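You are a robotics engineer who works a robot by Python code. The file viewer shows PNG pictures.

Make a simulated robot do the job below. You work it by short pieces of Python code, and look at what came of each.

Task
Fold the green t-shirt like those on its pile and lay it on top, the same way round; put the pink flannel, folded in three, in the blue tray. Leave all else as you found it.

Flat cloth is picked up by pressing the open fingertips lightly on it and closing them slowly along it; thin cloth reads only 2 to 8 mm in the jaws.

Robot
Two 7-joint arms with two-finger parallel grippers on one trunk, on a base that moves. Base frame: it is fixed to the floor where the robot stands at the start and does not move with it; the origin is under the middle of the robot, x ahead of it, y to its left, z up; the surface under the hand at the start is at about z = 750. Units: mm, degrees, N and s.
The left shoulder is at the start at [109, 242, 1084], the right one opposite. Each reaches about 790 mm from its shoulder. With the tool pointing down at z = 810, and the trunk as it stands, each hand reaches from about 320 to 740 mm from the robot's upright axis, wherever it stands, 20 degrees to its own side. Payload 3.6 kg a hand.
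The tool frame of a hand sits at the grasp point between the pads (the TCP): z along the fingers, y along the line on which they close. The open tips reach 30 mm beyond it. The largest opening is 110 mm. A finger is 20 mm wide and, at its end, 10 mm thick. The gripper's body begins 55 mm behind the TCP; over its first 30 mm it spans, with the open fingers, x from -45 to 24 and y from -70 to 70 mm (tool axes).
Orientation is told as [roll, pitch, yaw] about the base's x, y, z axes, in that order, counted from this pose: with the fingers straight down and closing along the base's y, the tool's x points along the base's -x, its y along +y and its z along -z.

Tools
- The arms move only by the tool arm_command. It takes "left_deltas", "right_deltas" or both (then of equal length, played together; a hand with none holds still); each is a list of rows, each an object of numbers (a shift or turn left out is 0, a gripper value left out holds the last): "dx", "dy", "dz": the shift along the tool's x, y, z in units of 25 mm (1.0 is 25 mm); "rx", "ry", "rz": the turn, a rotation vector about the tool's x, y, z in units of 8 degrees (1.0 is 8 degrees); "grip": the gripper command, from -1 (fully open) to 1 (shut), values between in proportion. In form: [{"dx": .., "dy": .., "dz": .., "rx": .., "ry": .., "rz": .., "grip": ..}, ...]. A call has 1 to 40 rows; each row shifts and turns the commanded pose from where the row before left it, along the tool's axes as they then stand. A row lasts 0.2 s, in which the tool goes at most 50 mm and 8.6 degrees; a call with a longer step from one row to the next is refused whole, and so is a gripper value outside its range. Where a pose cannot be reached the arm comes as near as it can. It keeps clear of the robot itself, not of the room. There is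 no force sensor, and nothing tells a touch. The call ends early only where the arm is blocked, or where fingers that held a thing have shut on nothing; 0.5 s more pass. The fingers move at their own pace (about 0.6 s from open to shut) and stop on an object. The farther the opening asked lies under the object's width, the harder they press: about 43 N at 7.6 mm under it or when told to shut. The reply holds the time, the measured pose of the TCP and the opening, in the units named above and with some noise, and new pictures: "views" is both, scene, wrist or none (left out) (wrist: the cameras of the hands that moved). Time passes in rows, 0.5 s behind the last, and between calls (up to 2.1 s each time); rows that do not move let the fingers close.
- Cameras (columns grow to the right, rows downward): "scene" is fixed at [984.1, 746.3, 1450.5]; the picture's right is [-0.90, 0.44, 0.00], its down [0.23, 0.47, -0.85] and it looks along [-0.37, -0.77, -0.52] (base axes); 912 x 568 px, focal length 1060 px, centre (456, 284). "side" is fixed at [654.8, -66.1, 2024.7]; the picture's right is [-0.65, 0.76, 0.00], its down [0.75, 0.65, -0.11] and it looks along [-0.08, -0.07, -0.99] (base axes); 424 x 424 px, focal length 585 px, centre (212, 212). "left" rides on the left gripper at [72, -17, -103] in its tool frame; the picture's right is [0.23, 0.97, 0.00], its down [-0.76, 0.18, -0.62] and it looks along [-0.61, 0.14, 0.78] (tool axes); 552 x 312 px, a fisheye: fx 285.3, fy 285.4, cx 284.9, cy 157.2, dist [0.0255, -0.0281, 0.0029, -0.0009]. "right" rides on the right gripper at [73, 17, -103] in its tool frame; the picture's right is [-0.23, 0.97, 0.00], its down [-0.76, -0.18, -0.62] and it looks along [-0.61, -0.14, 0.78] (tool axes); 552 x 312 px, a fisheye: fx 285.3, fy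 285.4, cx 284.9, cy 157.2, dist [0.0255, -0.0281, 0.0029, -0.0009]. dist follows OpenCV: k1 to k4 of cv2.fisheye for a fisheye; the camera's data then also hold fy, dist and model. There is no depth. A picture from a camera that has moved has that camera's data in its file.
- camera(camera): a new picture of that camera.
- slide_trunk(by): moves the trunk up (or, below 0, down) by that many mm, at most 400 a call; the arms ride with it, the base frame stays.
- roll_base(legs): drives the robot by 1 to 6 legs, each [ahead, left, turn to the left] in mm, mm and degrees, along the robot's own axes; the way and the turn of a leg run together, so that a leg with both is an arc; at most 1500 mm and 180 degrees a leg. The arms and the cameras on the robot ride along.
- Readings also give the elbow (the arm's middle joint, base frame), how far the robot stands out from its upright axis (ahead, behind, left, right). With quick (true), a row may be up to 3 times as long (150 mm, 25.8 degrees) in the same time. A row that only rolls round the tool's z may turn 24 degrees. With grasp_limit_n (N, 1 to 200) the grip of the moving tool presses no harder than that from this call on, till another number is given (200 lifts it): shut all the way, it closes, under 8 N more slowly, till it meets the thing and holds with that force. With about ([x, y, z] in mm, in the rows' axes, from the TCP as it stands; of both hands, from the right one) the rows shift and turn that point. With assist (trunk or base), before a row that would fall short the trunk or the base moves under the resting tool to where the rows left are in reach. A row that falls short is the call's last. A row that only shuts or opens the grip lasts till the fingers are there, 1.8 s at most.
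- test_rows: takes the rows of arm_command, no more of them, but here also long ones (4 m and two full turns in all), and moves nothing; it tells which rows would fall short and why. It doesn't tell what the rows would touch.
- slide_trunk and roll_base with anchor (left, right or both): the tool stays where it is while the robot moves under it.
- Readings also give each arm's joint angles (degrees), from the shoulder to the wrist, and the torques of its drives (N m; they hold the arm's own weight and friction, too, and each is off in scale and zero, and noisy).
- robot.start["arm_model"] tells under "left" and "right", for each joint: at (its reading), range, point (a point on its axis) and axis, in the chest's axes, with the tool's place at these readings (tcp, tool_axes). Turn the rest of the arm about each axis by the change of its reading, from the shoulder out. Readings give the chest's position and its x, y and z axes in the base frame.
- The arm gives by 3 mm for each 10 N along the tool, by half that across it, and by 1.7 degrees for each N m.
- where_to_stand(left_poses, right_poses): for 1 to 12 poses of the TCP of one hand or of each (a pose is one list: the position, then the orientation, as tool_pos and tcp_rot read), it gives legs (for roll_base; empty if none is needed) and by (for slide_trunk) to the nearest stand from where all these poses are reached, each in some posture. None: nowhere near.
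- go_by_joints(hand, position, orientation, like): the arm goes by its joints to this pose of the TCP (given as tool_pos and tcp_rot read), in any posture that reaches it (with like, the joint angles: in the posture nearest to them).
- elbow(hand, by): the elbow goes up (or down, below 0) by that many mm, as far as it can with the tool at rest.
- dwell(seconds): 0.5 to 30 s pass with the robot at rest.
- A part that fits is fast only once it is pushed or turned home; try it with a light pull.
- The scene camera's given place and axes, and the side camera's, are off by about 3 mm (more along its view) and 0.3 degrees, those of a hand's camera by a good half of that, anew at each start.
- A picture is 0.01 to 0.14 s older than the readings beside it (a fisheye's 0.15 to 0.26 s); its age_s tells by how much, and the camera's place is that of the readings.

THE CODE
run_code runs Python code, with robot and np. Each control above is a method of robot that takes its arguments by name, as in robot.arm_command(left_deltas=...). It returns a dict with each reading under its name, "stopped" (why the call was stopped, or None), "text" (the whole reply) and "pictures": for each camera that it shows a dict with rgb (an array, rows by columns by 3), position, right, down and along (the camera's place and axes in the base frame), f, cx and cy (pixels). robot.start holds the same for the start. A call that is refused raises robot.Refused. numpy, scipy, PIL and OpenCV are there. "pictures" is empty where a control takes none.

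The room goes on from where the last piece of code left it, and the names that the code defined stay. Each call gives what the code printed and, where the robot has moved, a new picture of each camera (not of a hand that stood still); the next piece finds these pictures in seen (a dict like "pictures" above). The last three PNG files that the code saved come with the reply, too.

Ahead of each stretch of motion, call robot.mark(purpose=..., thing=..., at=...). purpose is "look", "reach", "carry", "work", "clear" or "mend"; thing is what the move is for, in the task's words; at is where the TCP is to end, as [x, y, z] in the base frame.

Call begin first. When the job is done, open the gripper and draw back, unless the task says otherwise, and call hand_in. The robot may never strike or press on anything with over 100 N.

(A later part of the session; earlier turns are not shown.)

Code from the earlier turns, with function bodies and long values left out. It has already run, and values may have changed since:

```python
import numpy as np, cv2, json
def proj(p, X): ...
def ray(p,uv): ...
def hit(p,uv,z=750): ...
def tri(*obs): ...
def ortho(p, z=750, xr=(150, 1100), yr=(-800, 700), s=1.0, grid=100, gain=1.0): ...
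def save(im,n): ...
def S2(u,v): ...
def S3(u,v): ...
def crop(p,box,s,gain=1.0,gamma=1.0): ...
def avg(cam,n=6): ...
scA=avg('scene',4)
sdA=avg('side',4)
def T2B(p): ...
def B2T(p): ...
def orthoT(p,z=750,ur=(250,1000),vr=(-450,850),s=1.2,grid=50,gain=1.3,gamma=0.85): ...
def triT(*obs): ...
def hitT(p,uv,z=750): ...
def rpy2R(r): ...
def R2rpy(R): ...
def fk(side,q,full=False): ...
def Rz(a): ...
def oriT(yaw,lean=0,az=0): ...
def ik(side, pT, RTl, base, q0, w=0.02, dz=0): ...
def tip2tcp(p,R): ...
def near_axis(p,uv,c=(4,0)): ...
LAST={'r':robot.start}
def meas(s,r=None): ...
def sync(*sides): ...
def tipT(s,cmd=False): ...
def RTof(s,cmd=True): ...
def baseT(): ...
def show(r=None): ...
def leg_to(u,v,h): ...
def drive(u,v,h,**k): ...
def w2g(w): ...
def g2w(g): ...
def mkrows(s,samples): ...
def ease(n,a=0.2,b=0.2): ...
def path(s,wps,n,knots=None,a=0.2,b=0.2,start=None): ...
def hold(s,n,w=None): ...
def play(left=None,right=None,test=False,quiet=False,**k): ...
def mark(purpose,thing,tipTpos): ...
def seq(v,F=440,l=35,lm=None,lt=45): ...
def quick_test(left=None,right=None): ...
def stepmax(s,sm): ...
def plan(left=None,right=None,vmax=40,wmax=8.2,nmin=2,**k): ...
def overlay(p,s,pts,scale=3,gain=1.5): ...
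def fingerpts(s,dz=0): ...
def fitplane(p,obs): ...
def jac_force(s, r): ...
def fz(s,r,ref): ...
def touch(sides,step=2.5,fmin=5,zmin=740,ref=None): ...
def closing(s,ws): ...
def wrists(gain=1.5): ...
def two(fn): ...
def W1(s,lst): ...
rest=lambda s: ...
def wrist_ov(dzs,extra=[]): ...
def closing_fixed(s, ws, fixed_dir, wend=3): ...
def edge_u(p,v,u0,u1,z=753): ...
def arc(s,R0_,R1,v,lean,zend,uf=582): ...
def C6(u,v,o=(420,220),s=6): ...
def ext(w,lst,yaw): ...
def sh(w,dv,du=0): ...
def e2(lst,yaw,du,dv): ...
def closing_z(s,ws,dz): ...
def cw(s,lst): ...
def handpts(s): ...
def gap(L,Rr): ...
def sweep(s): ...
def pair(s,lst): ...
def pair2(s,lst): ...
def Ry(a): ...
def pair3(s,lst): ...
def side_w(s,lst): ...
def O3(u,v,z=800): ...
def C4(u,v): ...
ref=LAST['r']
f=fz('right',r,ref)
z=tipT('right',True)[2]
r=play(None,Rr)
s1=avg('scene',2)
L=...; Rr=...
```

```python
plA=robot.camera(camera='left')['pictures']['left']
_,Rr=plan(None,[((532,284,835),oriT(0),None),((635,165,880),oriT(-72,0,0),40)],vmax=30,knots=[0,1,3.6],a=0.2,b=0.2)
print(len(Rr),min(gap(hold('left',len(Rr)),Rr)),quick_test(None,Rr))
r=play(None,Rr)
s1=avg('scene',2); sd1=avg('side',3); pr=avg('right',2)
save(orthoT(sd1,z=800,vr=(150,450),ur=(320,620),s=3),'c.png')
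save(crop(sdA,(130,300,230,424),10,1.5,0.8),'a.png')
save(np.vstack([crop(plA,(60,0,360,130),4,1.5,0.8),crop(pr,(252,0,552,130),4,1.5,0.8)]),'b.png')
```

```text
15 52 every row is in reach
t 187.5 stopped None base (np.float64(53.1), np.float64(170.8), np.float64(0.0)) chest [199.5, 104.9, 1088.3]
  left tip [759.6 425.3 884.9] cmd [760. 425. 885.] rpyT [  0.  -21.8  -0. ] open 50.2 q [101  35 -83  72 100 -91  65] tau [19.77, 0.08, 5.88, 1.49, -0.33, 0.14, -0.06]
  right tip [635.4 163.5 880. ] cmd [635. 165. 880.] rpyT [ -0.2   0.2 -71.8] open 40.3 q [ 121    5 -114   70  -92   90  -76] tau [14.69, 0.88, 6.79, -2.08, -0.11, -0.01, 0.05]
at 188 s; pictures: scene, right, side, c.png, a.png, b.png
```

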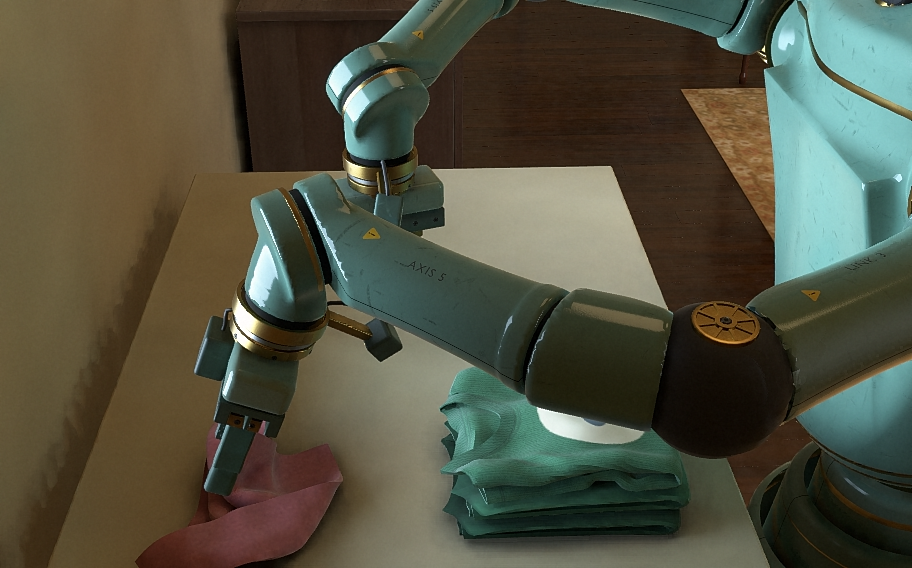

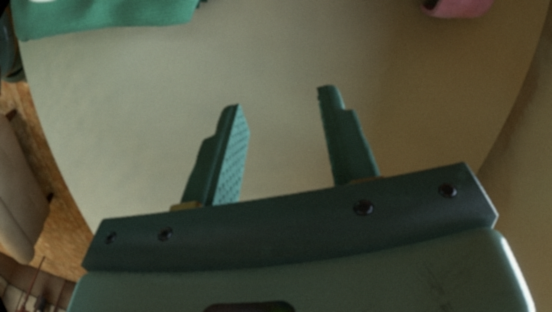

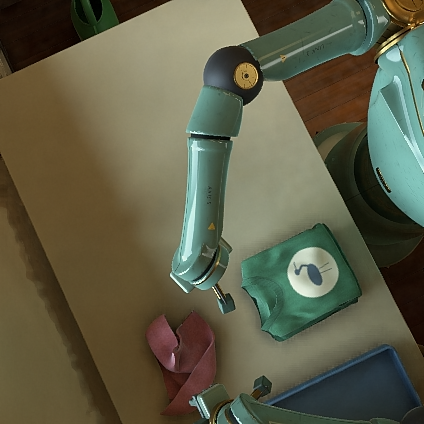

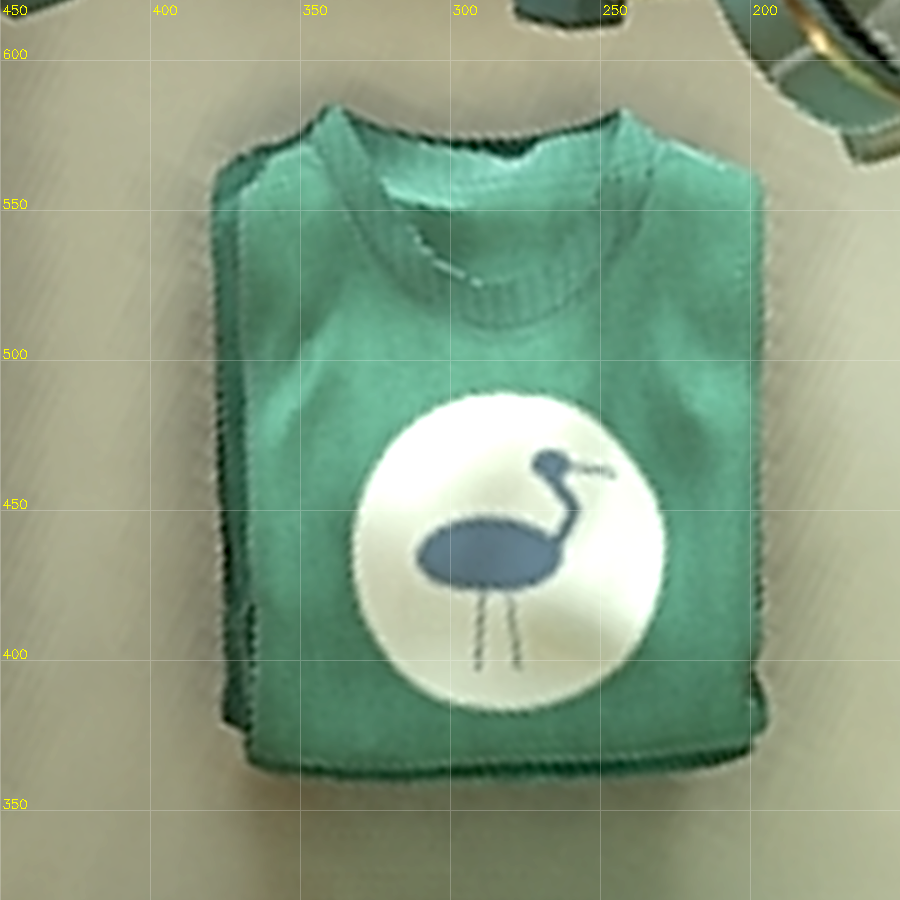

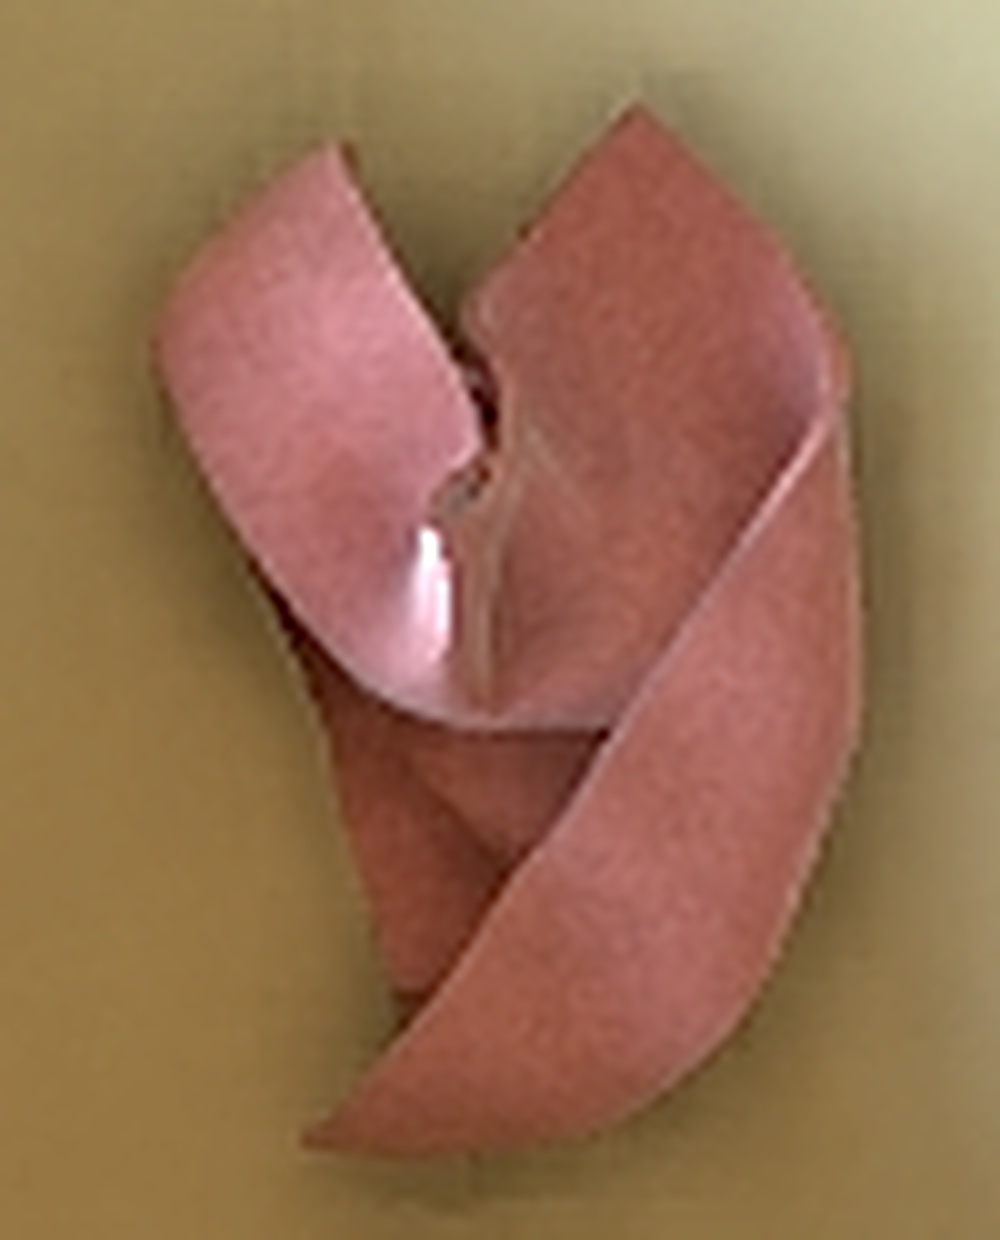

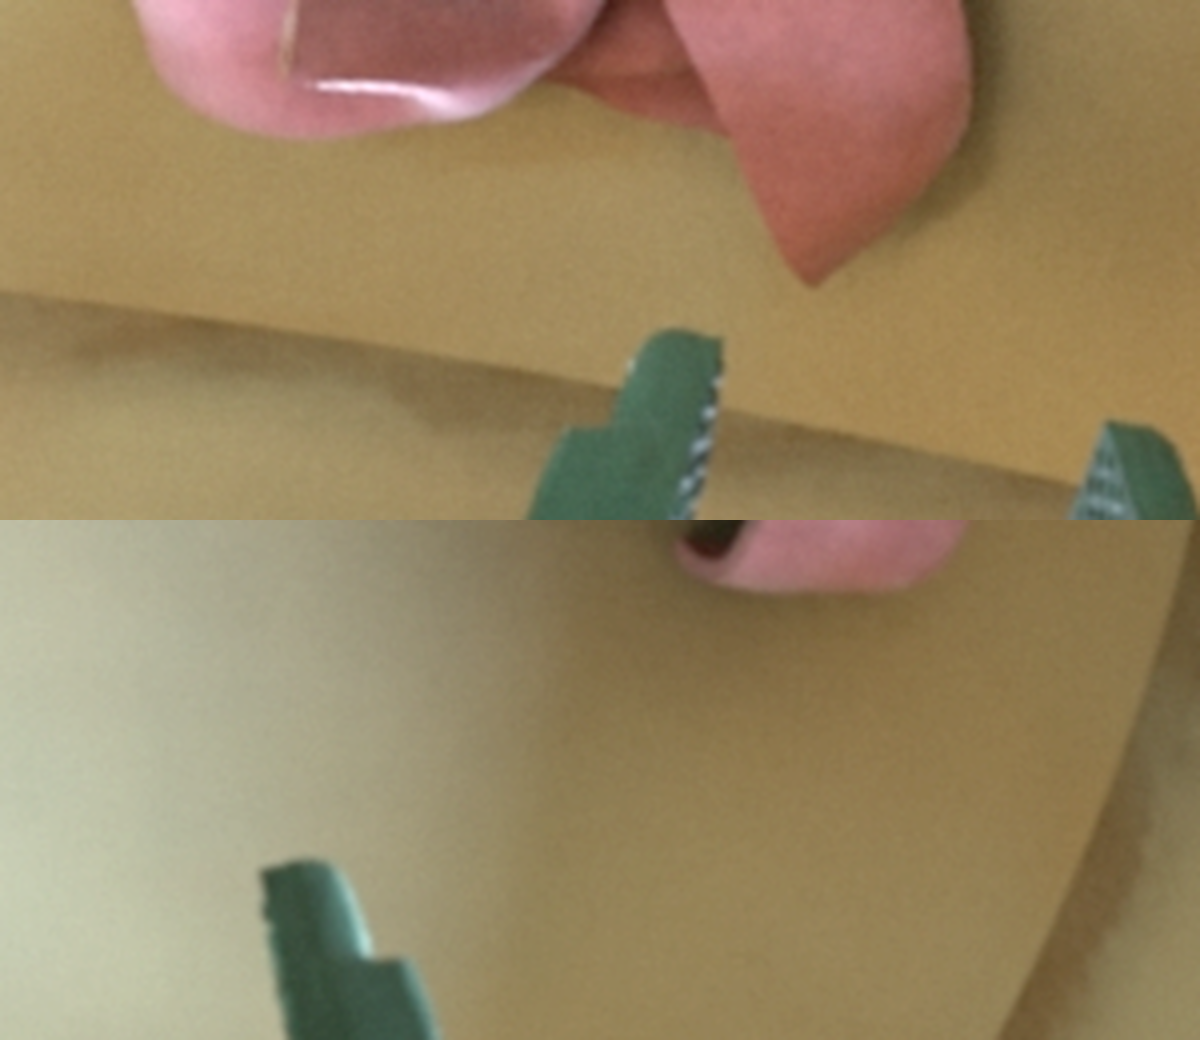

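```python
def match(pA,ptsA,pB,polyB):
    polyB=np.array(polyB,float); t=np.linspace(0,len(polyB)-1,300)
    dense=np.stack([np.interp(t,np.arange(len(polyB)),polyB[:,i]) for i in (0,1)],1)
    for a in ptsA:
        res=[triT((pA,a),(pB,b)) for b in dense]; k=int(np.argmin([r[1][0] for r in res])); print(np.round(a),res[k])
LA=lambda u,v:C6(u,v,(60,0),4); SD=lambda u,v:C6(u,v,(130,300),10); SC=lambda u,v:C6(u,v,(120,400),6)
print('tip',triT((plA,LA(812,288)),(sdA,SD(303,1143))),triT((plA,LA(812,288)),(scA,SC(92,970))))
print('held edge (left cam x scene)')
match(plA,[LA(775,235),LA(748,170),LA(715,90),LA(668,5)],scA,[SC(*p) for p in [(92,970),(170,885),(260,815),(400,762),(560,718),(700,655),(900,595),(1100,525),(1290,490)]])
print('held edge (side x scene)')
match(sdA,[SD(360,1080),SD(410,1020),SD(520,870),SD(610,735),SD(720,570),SD(820,430)],scA,[SC(*p) for p in [(92,970),(170,885),(260,815),(400,762),(560,718),(700,655),(900,595),(1100,525),(1290,490)]])
print('other edge')
match(plA,[LA(860,250),LA(920,190),LA(965,130),LA(970,60)],sdA,[SD(*p) for p in [(303,1143),(450,1155),(600,1130),(730,1030),(810,880),(860,700)]])
print('c1 edges')
match(sdA,[SD(637,102),SD(700,165),SD(780,255),SD(845,350)],scA,[SC(*p) for p in [(1243,258),(1290,365),(1335,470)]])
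match(sdA,[SD(580,170),SD(520,240),SD(470,300)],scA,[SC(*p) for p in [(1243,258),(1150,292),(1030,330),(960,322),(938,290)]])
print('c5',hitT(sdA,SD(400,990),753))
```

```text
tip (array([851.9, 408.9, 762.5]), array([1.8, 1.8])) (array([852.7, 409.2, 767. ]), array([3.5, 3.5]))
held edge (left cam x scene)
[253.  58.] (array([801.5, 400.4, 802.6]), array([0., 0.]))
[247.  42.] (array([787.8, 392.7, 800.1]), array([0., 0.]))
[238.  22.] (array([766.6, 384.8, 804.6]), array([0., 0.]))
[227.   1.] (array([753. , 373.6, 799.6]), array([0., 0.]))
held edge (side x scene)
[166. 408.] (array([831.3, 396.9, 787. ]), array([0., 0.]))
[171. 402.] (array([816.6, 390.2, 788.4]), array([0.1, 0.1]))
[182. 387.] (array([783.6, 373.4, 786.5]), array([0.1, 0.1]))
[191. 373.] (array([755.4, 357.3, 784.8]), array([0.1, 0.1]))
[202. 357.] (array([720.6, 337.5, 781.5]), array([0.1, 0.1]))
[212. 343.] (array([689.7, 321.5, 774.8]), array([0.2, 0.2]))
other edge
[275.  62.] (array([823.4, 419.7, 776.9]), array([0., 0.]))
[290.  47.] (array([791.3, 427.3, 790.5]), array([0.6, 0.6]))
[301.  32.] (array([795.8, 435.1, 757.6]), array([2.2, 2.2]))
[302.  15.] (array([821.5, 441.7, 683.4]), array([0., 0.]))
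c1 edges
[193. 310.] (array([696.2, 244.7, 743.7]), array([0., 0.]))
[200. 316.] (array([689.9, 262.7, 742.5]), array([0., 0.]))
[208. 325.] (array([683. , 287.2, 748.5]), array([0.5, 0.5]))
[214. 335.] (array([679.7, 309.6, 769. ]), array([1.8, 1.8]))
[188. 317.] (array([712.7, 251.7, 758.1]), array([0., 0.]))
[182. 324.] (array([730.6, 259.4, 757.7]), array([0., 0.]))
[177. 330.] (array([744.9, 265.8, 764.3]), array([0., 0.]))
c5 [821.3 389.3 753. ]
at 188 s; pictures: none, as the robot has not moved
```

```python
mark('reach','pink flannel',(833,411,762))
L,_=plan([((812,413,835),oriT(5,23,5),46),((826,411,780),oriT(5,23,5),46),((833,411,762),oriT(5,23,5),46)],None,vmax=22,a=0.2,b=0.45)
t=quick_test(L,None); print(len(L),t)
if t.startswith('every'):
    r=play(L,None)
    p0=avg('left',2); s1=avg('scene',2)
    save(crop(p0,(0,0,552,312),2,1.5,0.8),'b.png'); save(crop(s1,(100,380,400,568),4,1.4,0.8),'a.png')
```

```text
10 every row is in reach
t 190.1 stopped None base (np.float64(53.1), np.float64(170.8), np.float64(0.0)) chest [199.5, 104.9, 1088.3]
  left tip [832.9 411.4 761.4] cmd [833. 411. 762.] rpyT [  0.  -23.2   4.8] open 45.9 q [ 91  10 -80  24  89 -69  41] tau [22.25, 0.36, 1.79, 2.74, -0.34, 0.22, -0.02]
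  right tip [635.7 164.1 880.2] cmd [635. 165. 880.] rpyT [ -0.1   0.1 -71.7] open 40.3 q [ 121    5 -114   69  -92   90  -76] tau [14.28, 1.32, 6.71, -2.1, -0.07, 0.04, 0.06]
at 190 s; pictures: scene, left, side, b.png, a.png
```

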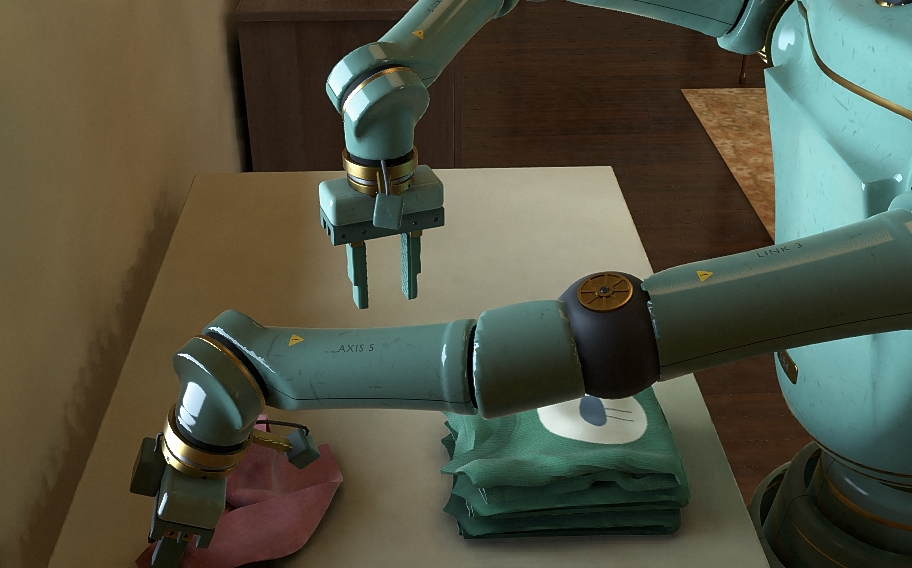

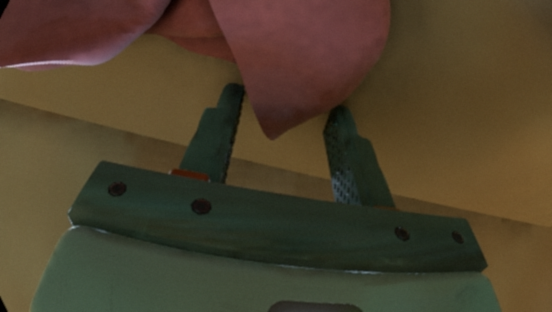

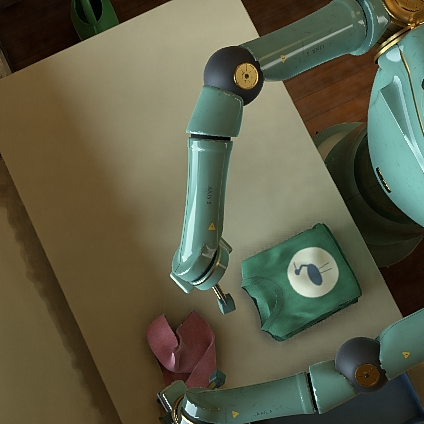

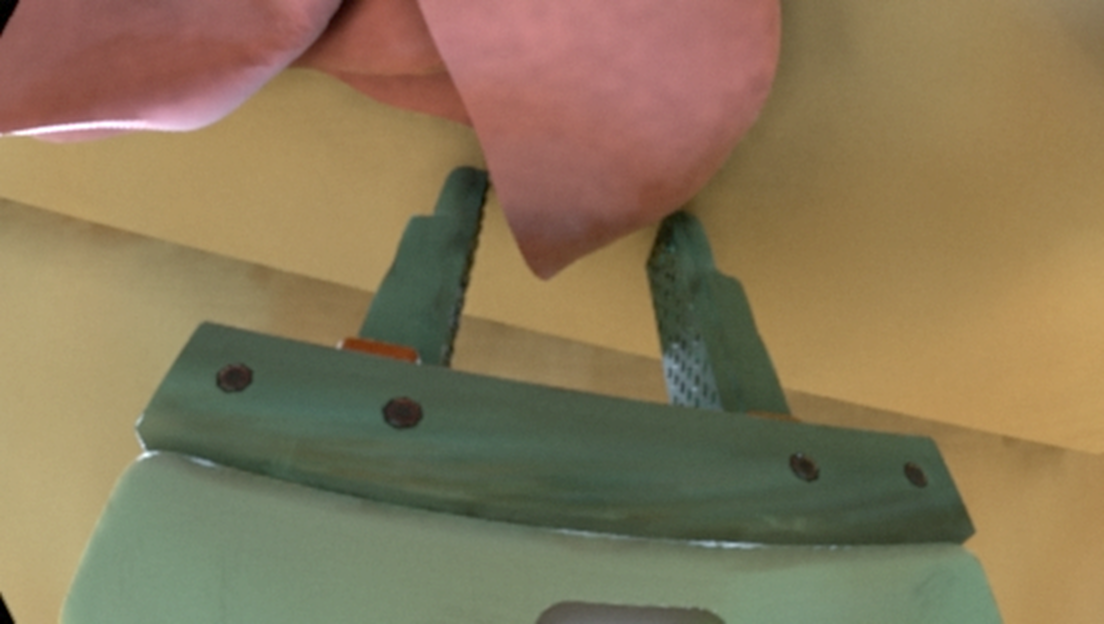

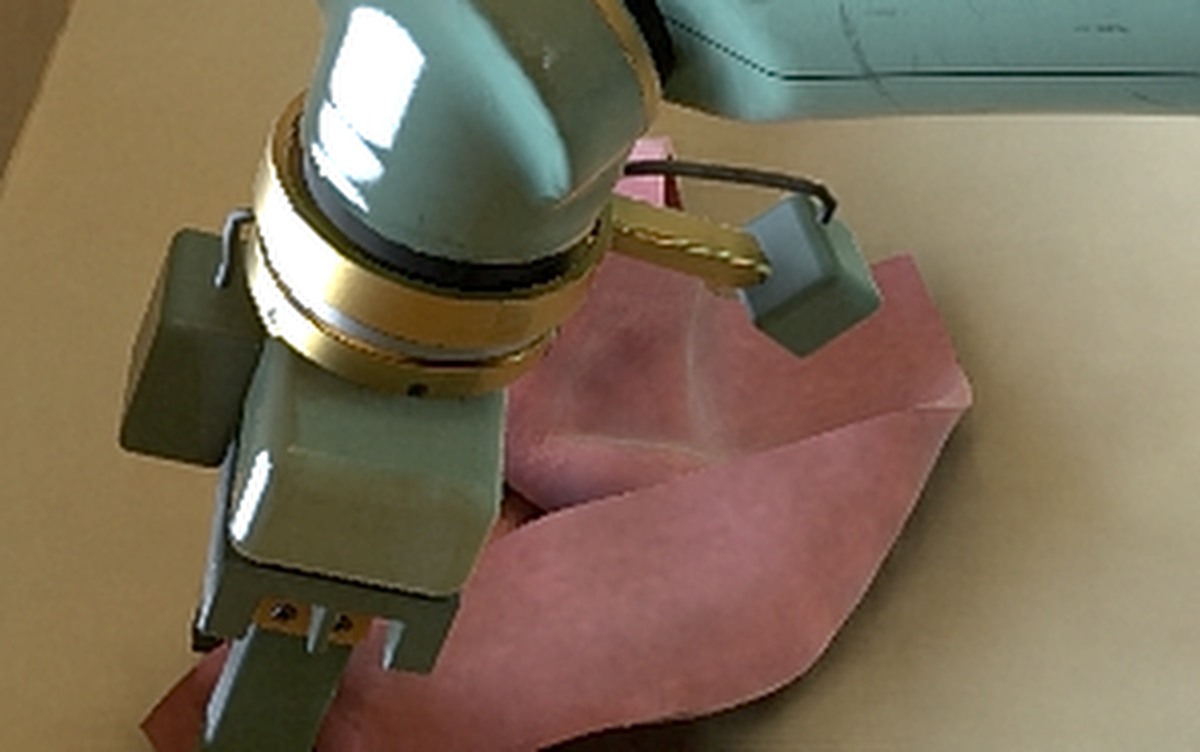

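```python
r=play(closing('left',[39,32,25,18,11,0]),None)
p0=robot.camera(camera='left')['pictures']['left']
if r['left_opening']>1.2:
    mark('work','pink flannel',(785,430,850))
    L,_=plan([((822,413,800),oriT(5,22,5),None),((785,430,850),oriT(5,18,5),None)],None,vmax=22,a=0.3,b=0.3)
    r=play(L,None)
p1=robot.camera(camera='left')['pictures']['left']; s1=avg('scene',2); sd1=avg('side',2)
save(np.vstack([crop(p0,(0,0,552,312),2,1.5,0.8),crop(p1,(0,0,552,312),2,1.5,0.8)]),'b.png'); save(orthoT(sd1,z=758,vr=(180,480),ur=(620,920),s=3),'c.png')
```

```text
t 197.3 stopped None base (np.float64(53.1), np.float64(170.8), np.float64(0.0)) chest [199.5, 105.0, 1088.3]
  left tip [832.3 411.7 761.6] cmd [833. 411. 762.] rpyT [ -0.  -22.9   4.8] open 4.0 q [ 91  10 -80  23  89 -70  40] tau [21.8, 0.18, 1.83, 2.46, -0.26, 0.25, -0.05]
  right tip [635.7 164.2 880.2] cmd [635. 165. 880.] rpyT [ -0.1   0.1 -71.7] open 40.3 q [ 121    5 -114   69  -92   90  -76] tau [14.49, 0.85, 6.77, -2.14, -0.06, 0.03, 0.04]
t 199.1 stopped None base (np.float64(53.1), np.float64(170.7), np.float64(0.0)) chest [199.6, 104.8, 1088.1]
  left tip [784.7 430.3 850.5] cmd [785. 430. 850.] rpyT [  0.1 -17.9   5.1] open 4.0 q [ 99  27 -82  56 100 -91  61] tau [21.65, 0.25, 4.77, 1.57, -0.25, 0.02, -0.07]
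  right tip [635.8 163.9 880. ] cmd [635. 165. 880.] rpyT [ -0.1   0.2 -71.7] open 40.3 q [ 121    5 -114   69  -92   90  -76] tau [14.65, 0.72, 7.07, -2.09, -0.07, 0.04, 0.04]
at 199 s; pictures: scene, left, side, b.png, c.png
```

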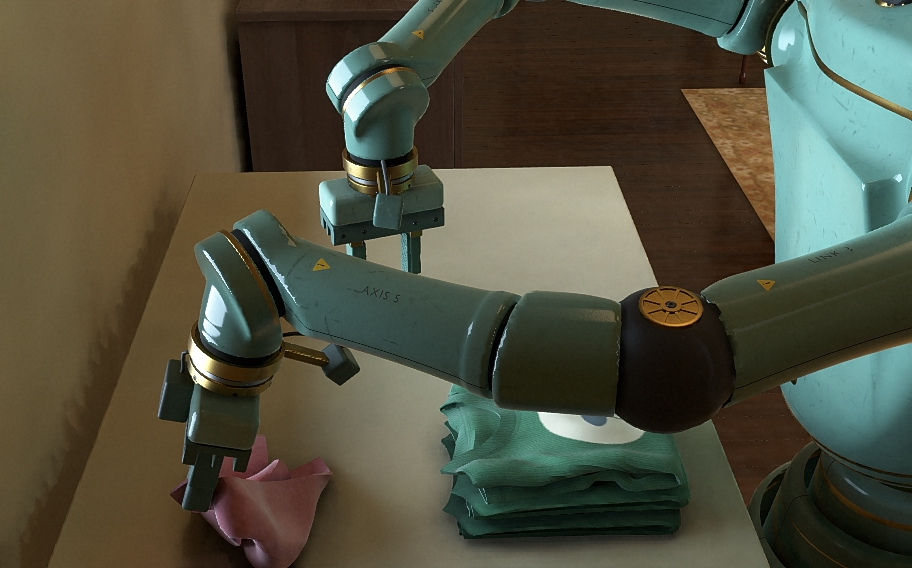

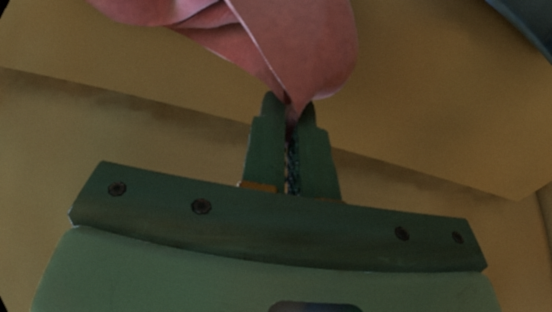

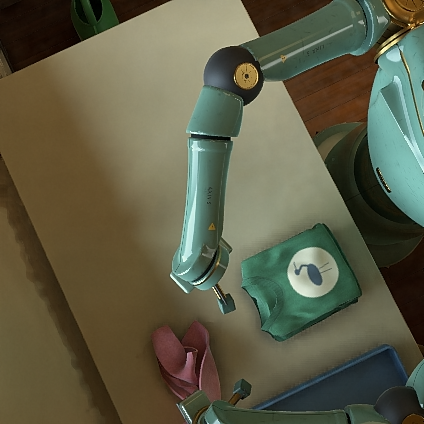

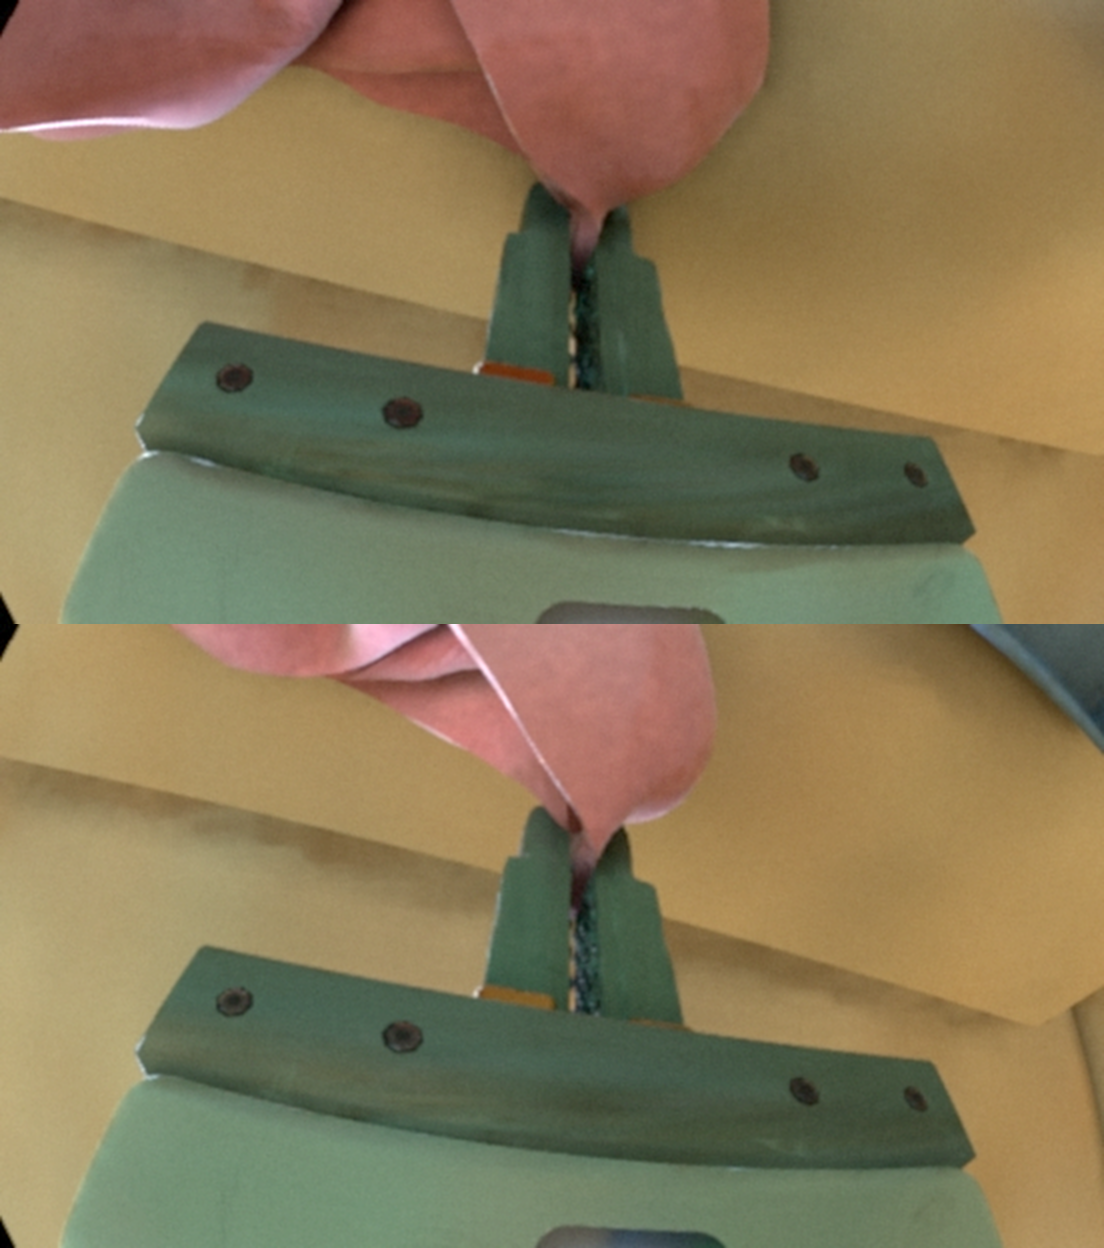

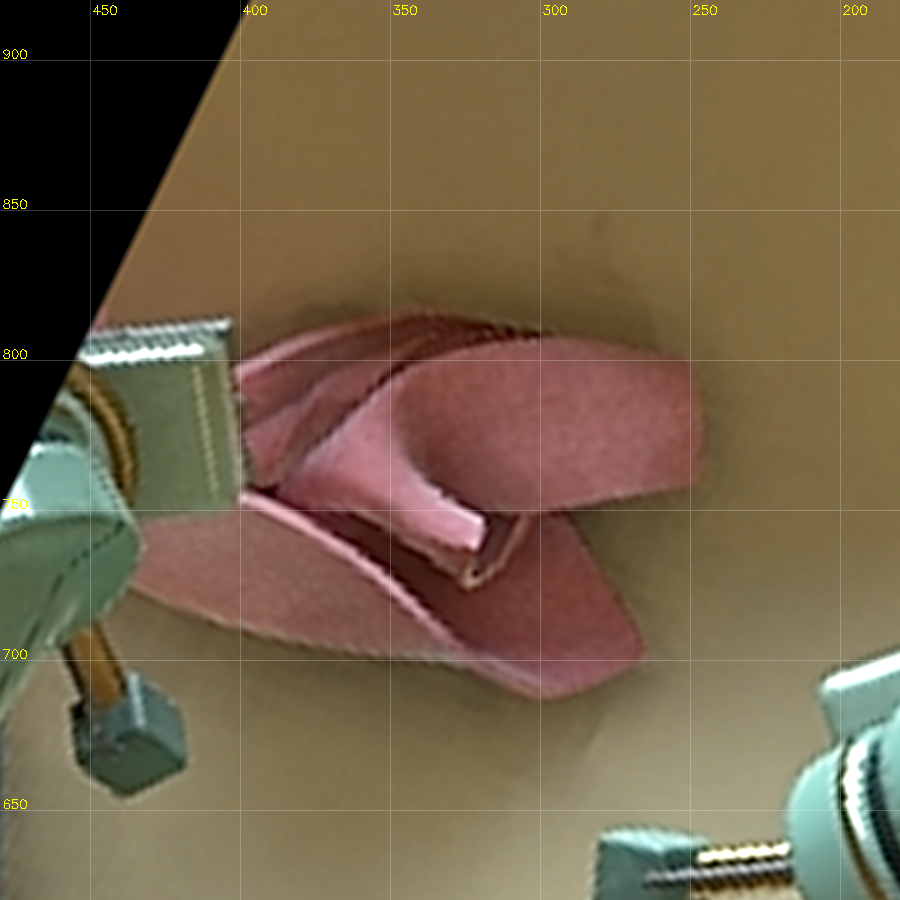

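```python
show()
```

```text
t 199.1 stopped None base (np.float64(53.1), np.float64(170.7), np.float64(0.0)) chest [199.6, 104.8, 1088.1]
  left tip [784.7 430.3 850.5] cmd [785. 430. 850.] rpyT [  0.1 -17.9   5.1] open 4.0 q [ 99  27 -82  56 100 -91  61] tau [21.65, 0.25, 4.77, 1.57, -0.25, 0.02, -0.07]
  right tip [635.8 163.9 880. ] cmd [635. 165. 880.] rpyT [ -0.1   0.2 -71.7] open 40.3 q [ 121    5 -114   69  -92   90  -76] tau [14.65, 0.72, 7.07, -2.09, -0.07, 0.04, 0.04]
at 199 s; pictures: none, as the robot has not moved
```

```python
ps=avg('scene',6); pd=avg('side',6); pl=avg('left',4); pr=avg('right',4)
save(crop(ps,(0,0,912,568),1.5,1.2,0.9),'a.png')
save(crop(pd,(0,0,424,424),3,1.2,0.9),'b.png')
save(np.vstack([crop(pl,(0,0,552,312),2,1.4,0.8),crop(pr,(0,0,552,312),2,1.4,0.8)]),'c.png')
```

```text
at 199 s; pictures: a.png, b.png, c.png
```

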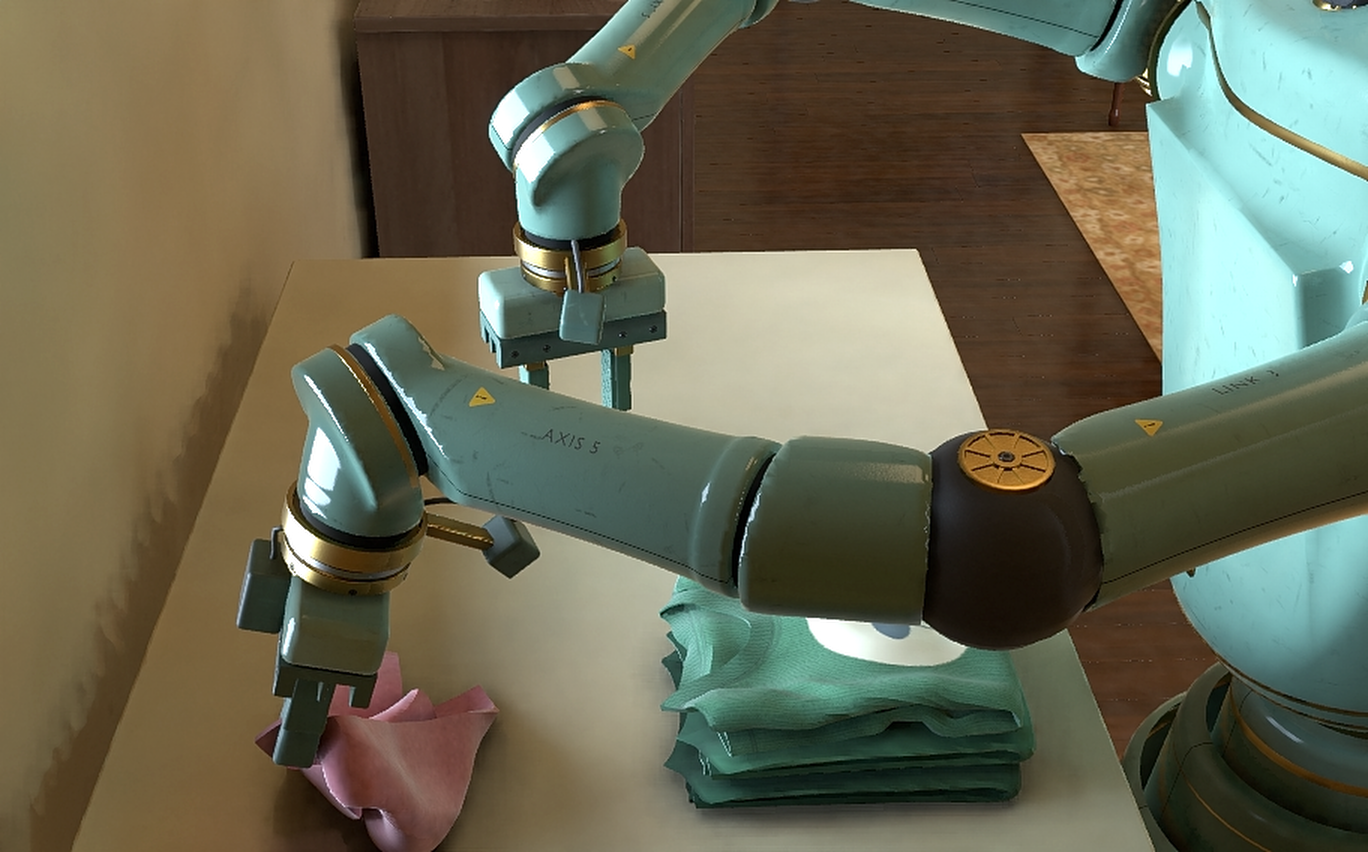

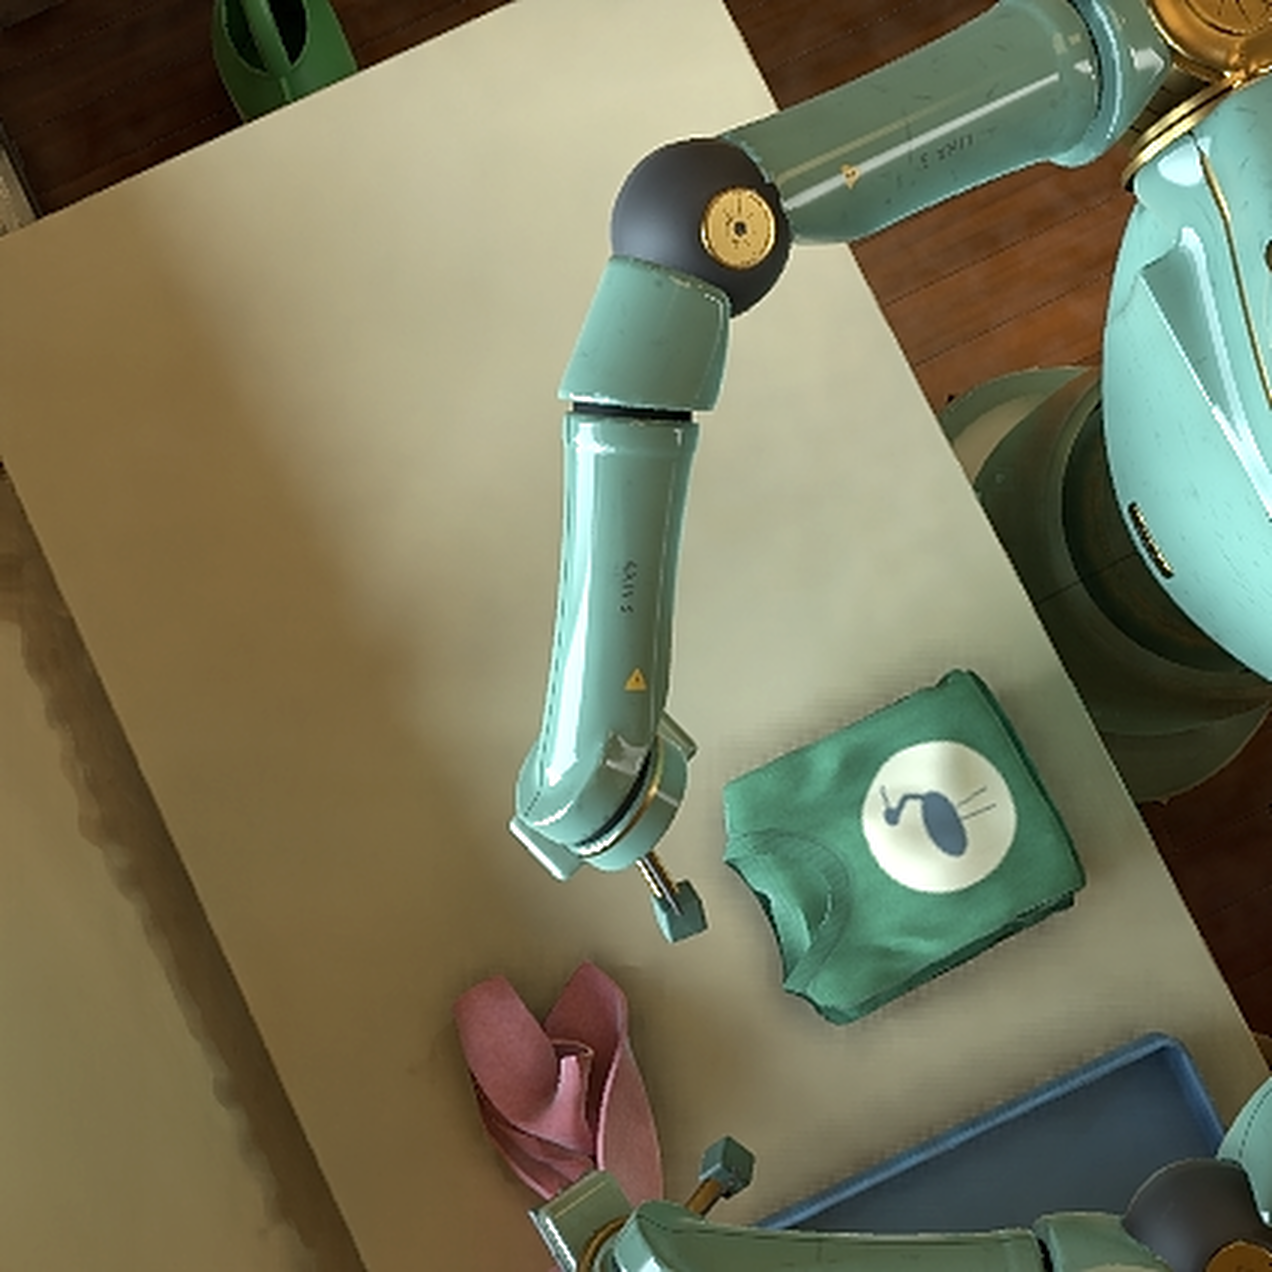

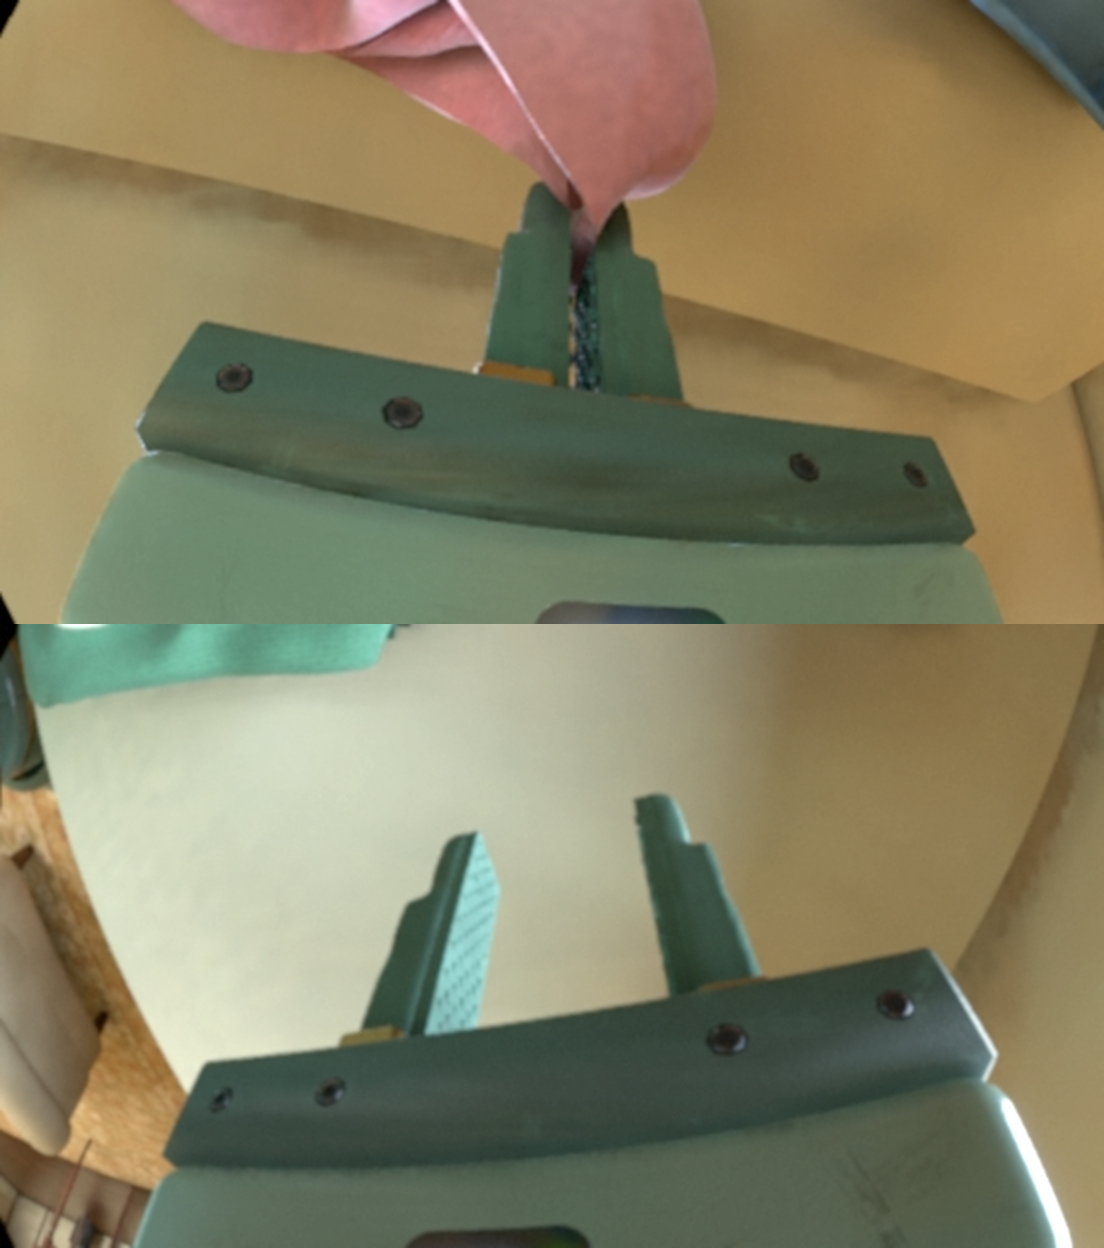

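```python
save(crop(ps,(150,410,360,568),6,1.6,0.85),'a.png')
save(crop(pd,(135,305,240,424),10,1.6,0.85),'b.png')
save(crop(pl,(70,0,390,170),4,1.4,0.9),'c.png')
```

```text
at 199 s; pictures: a.png, b.png, c.png
```

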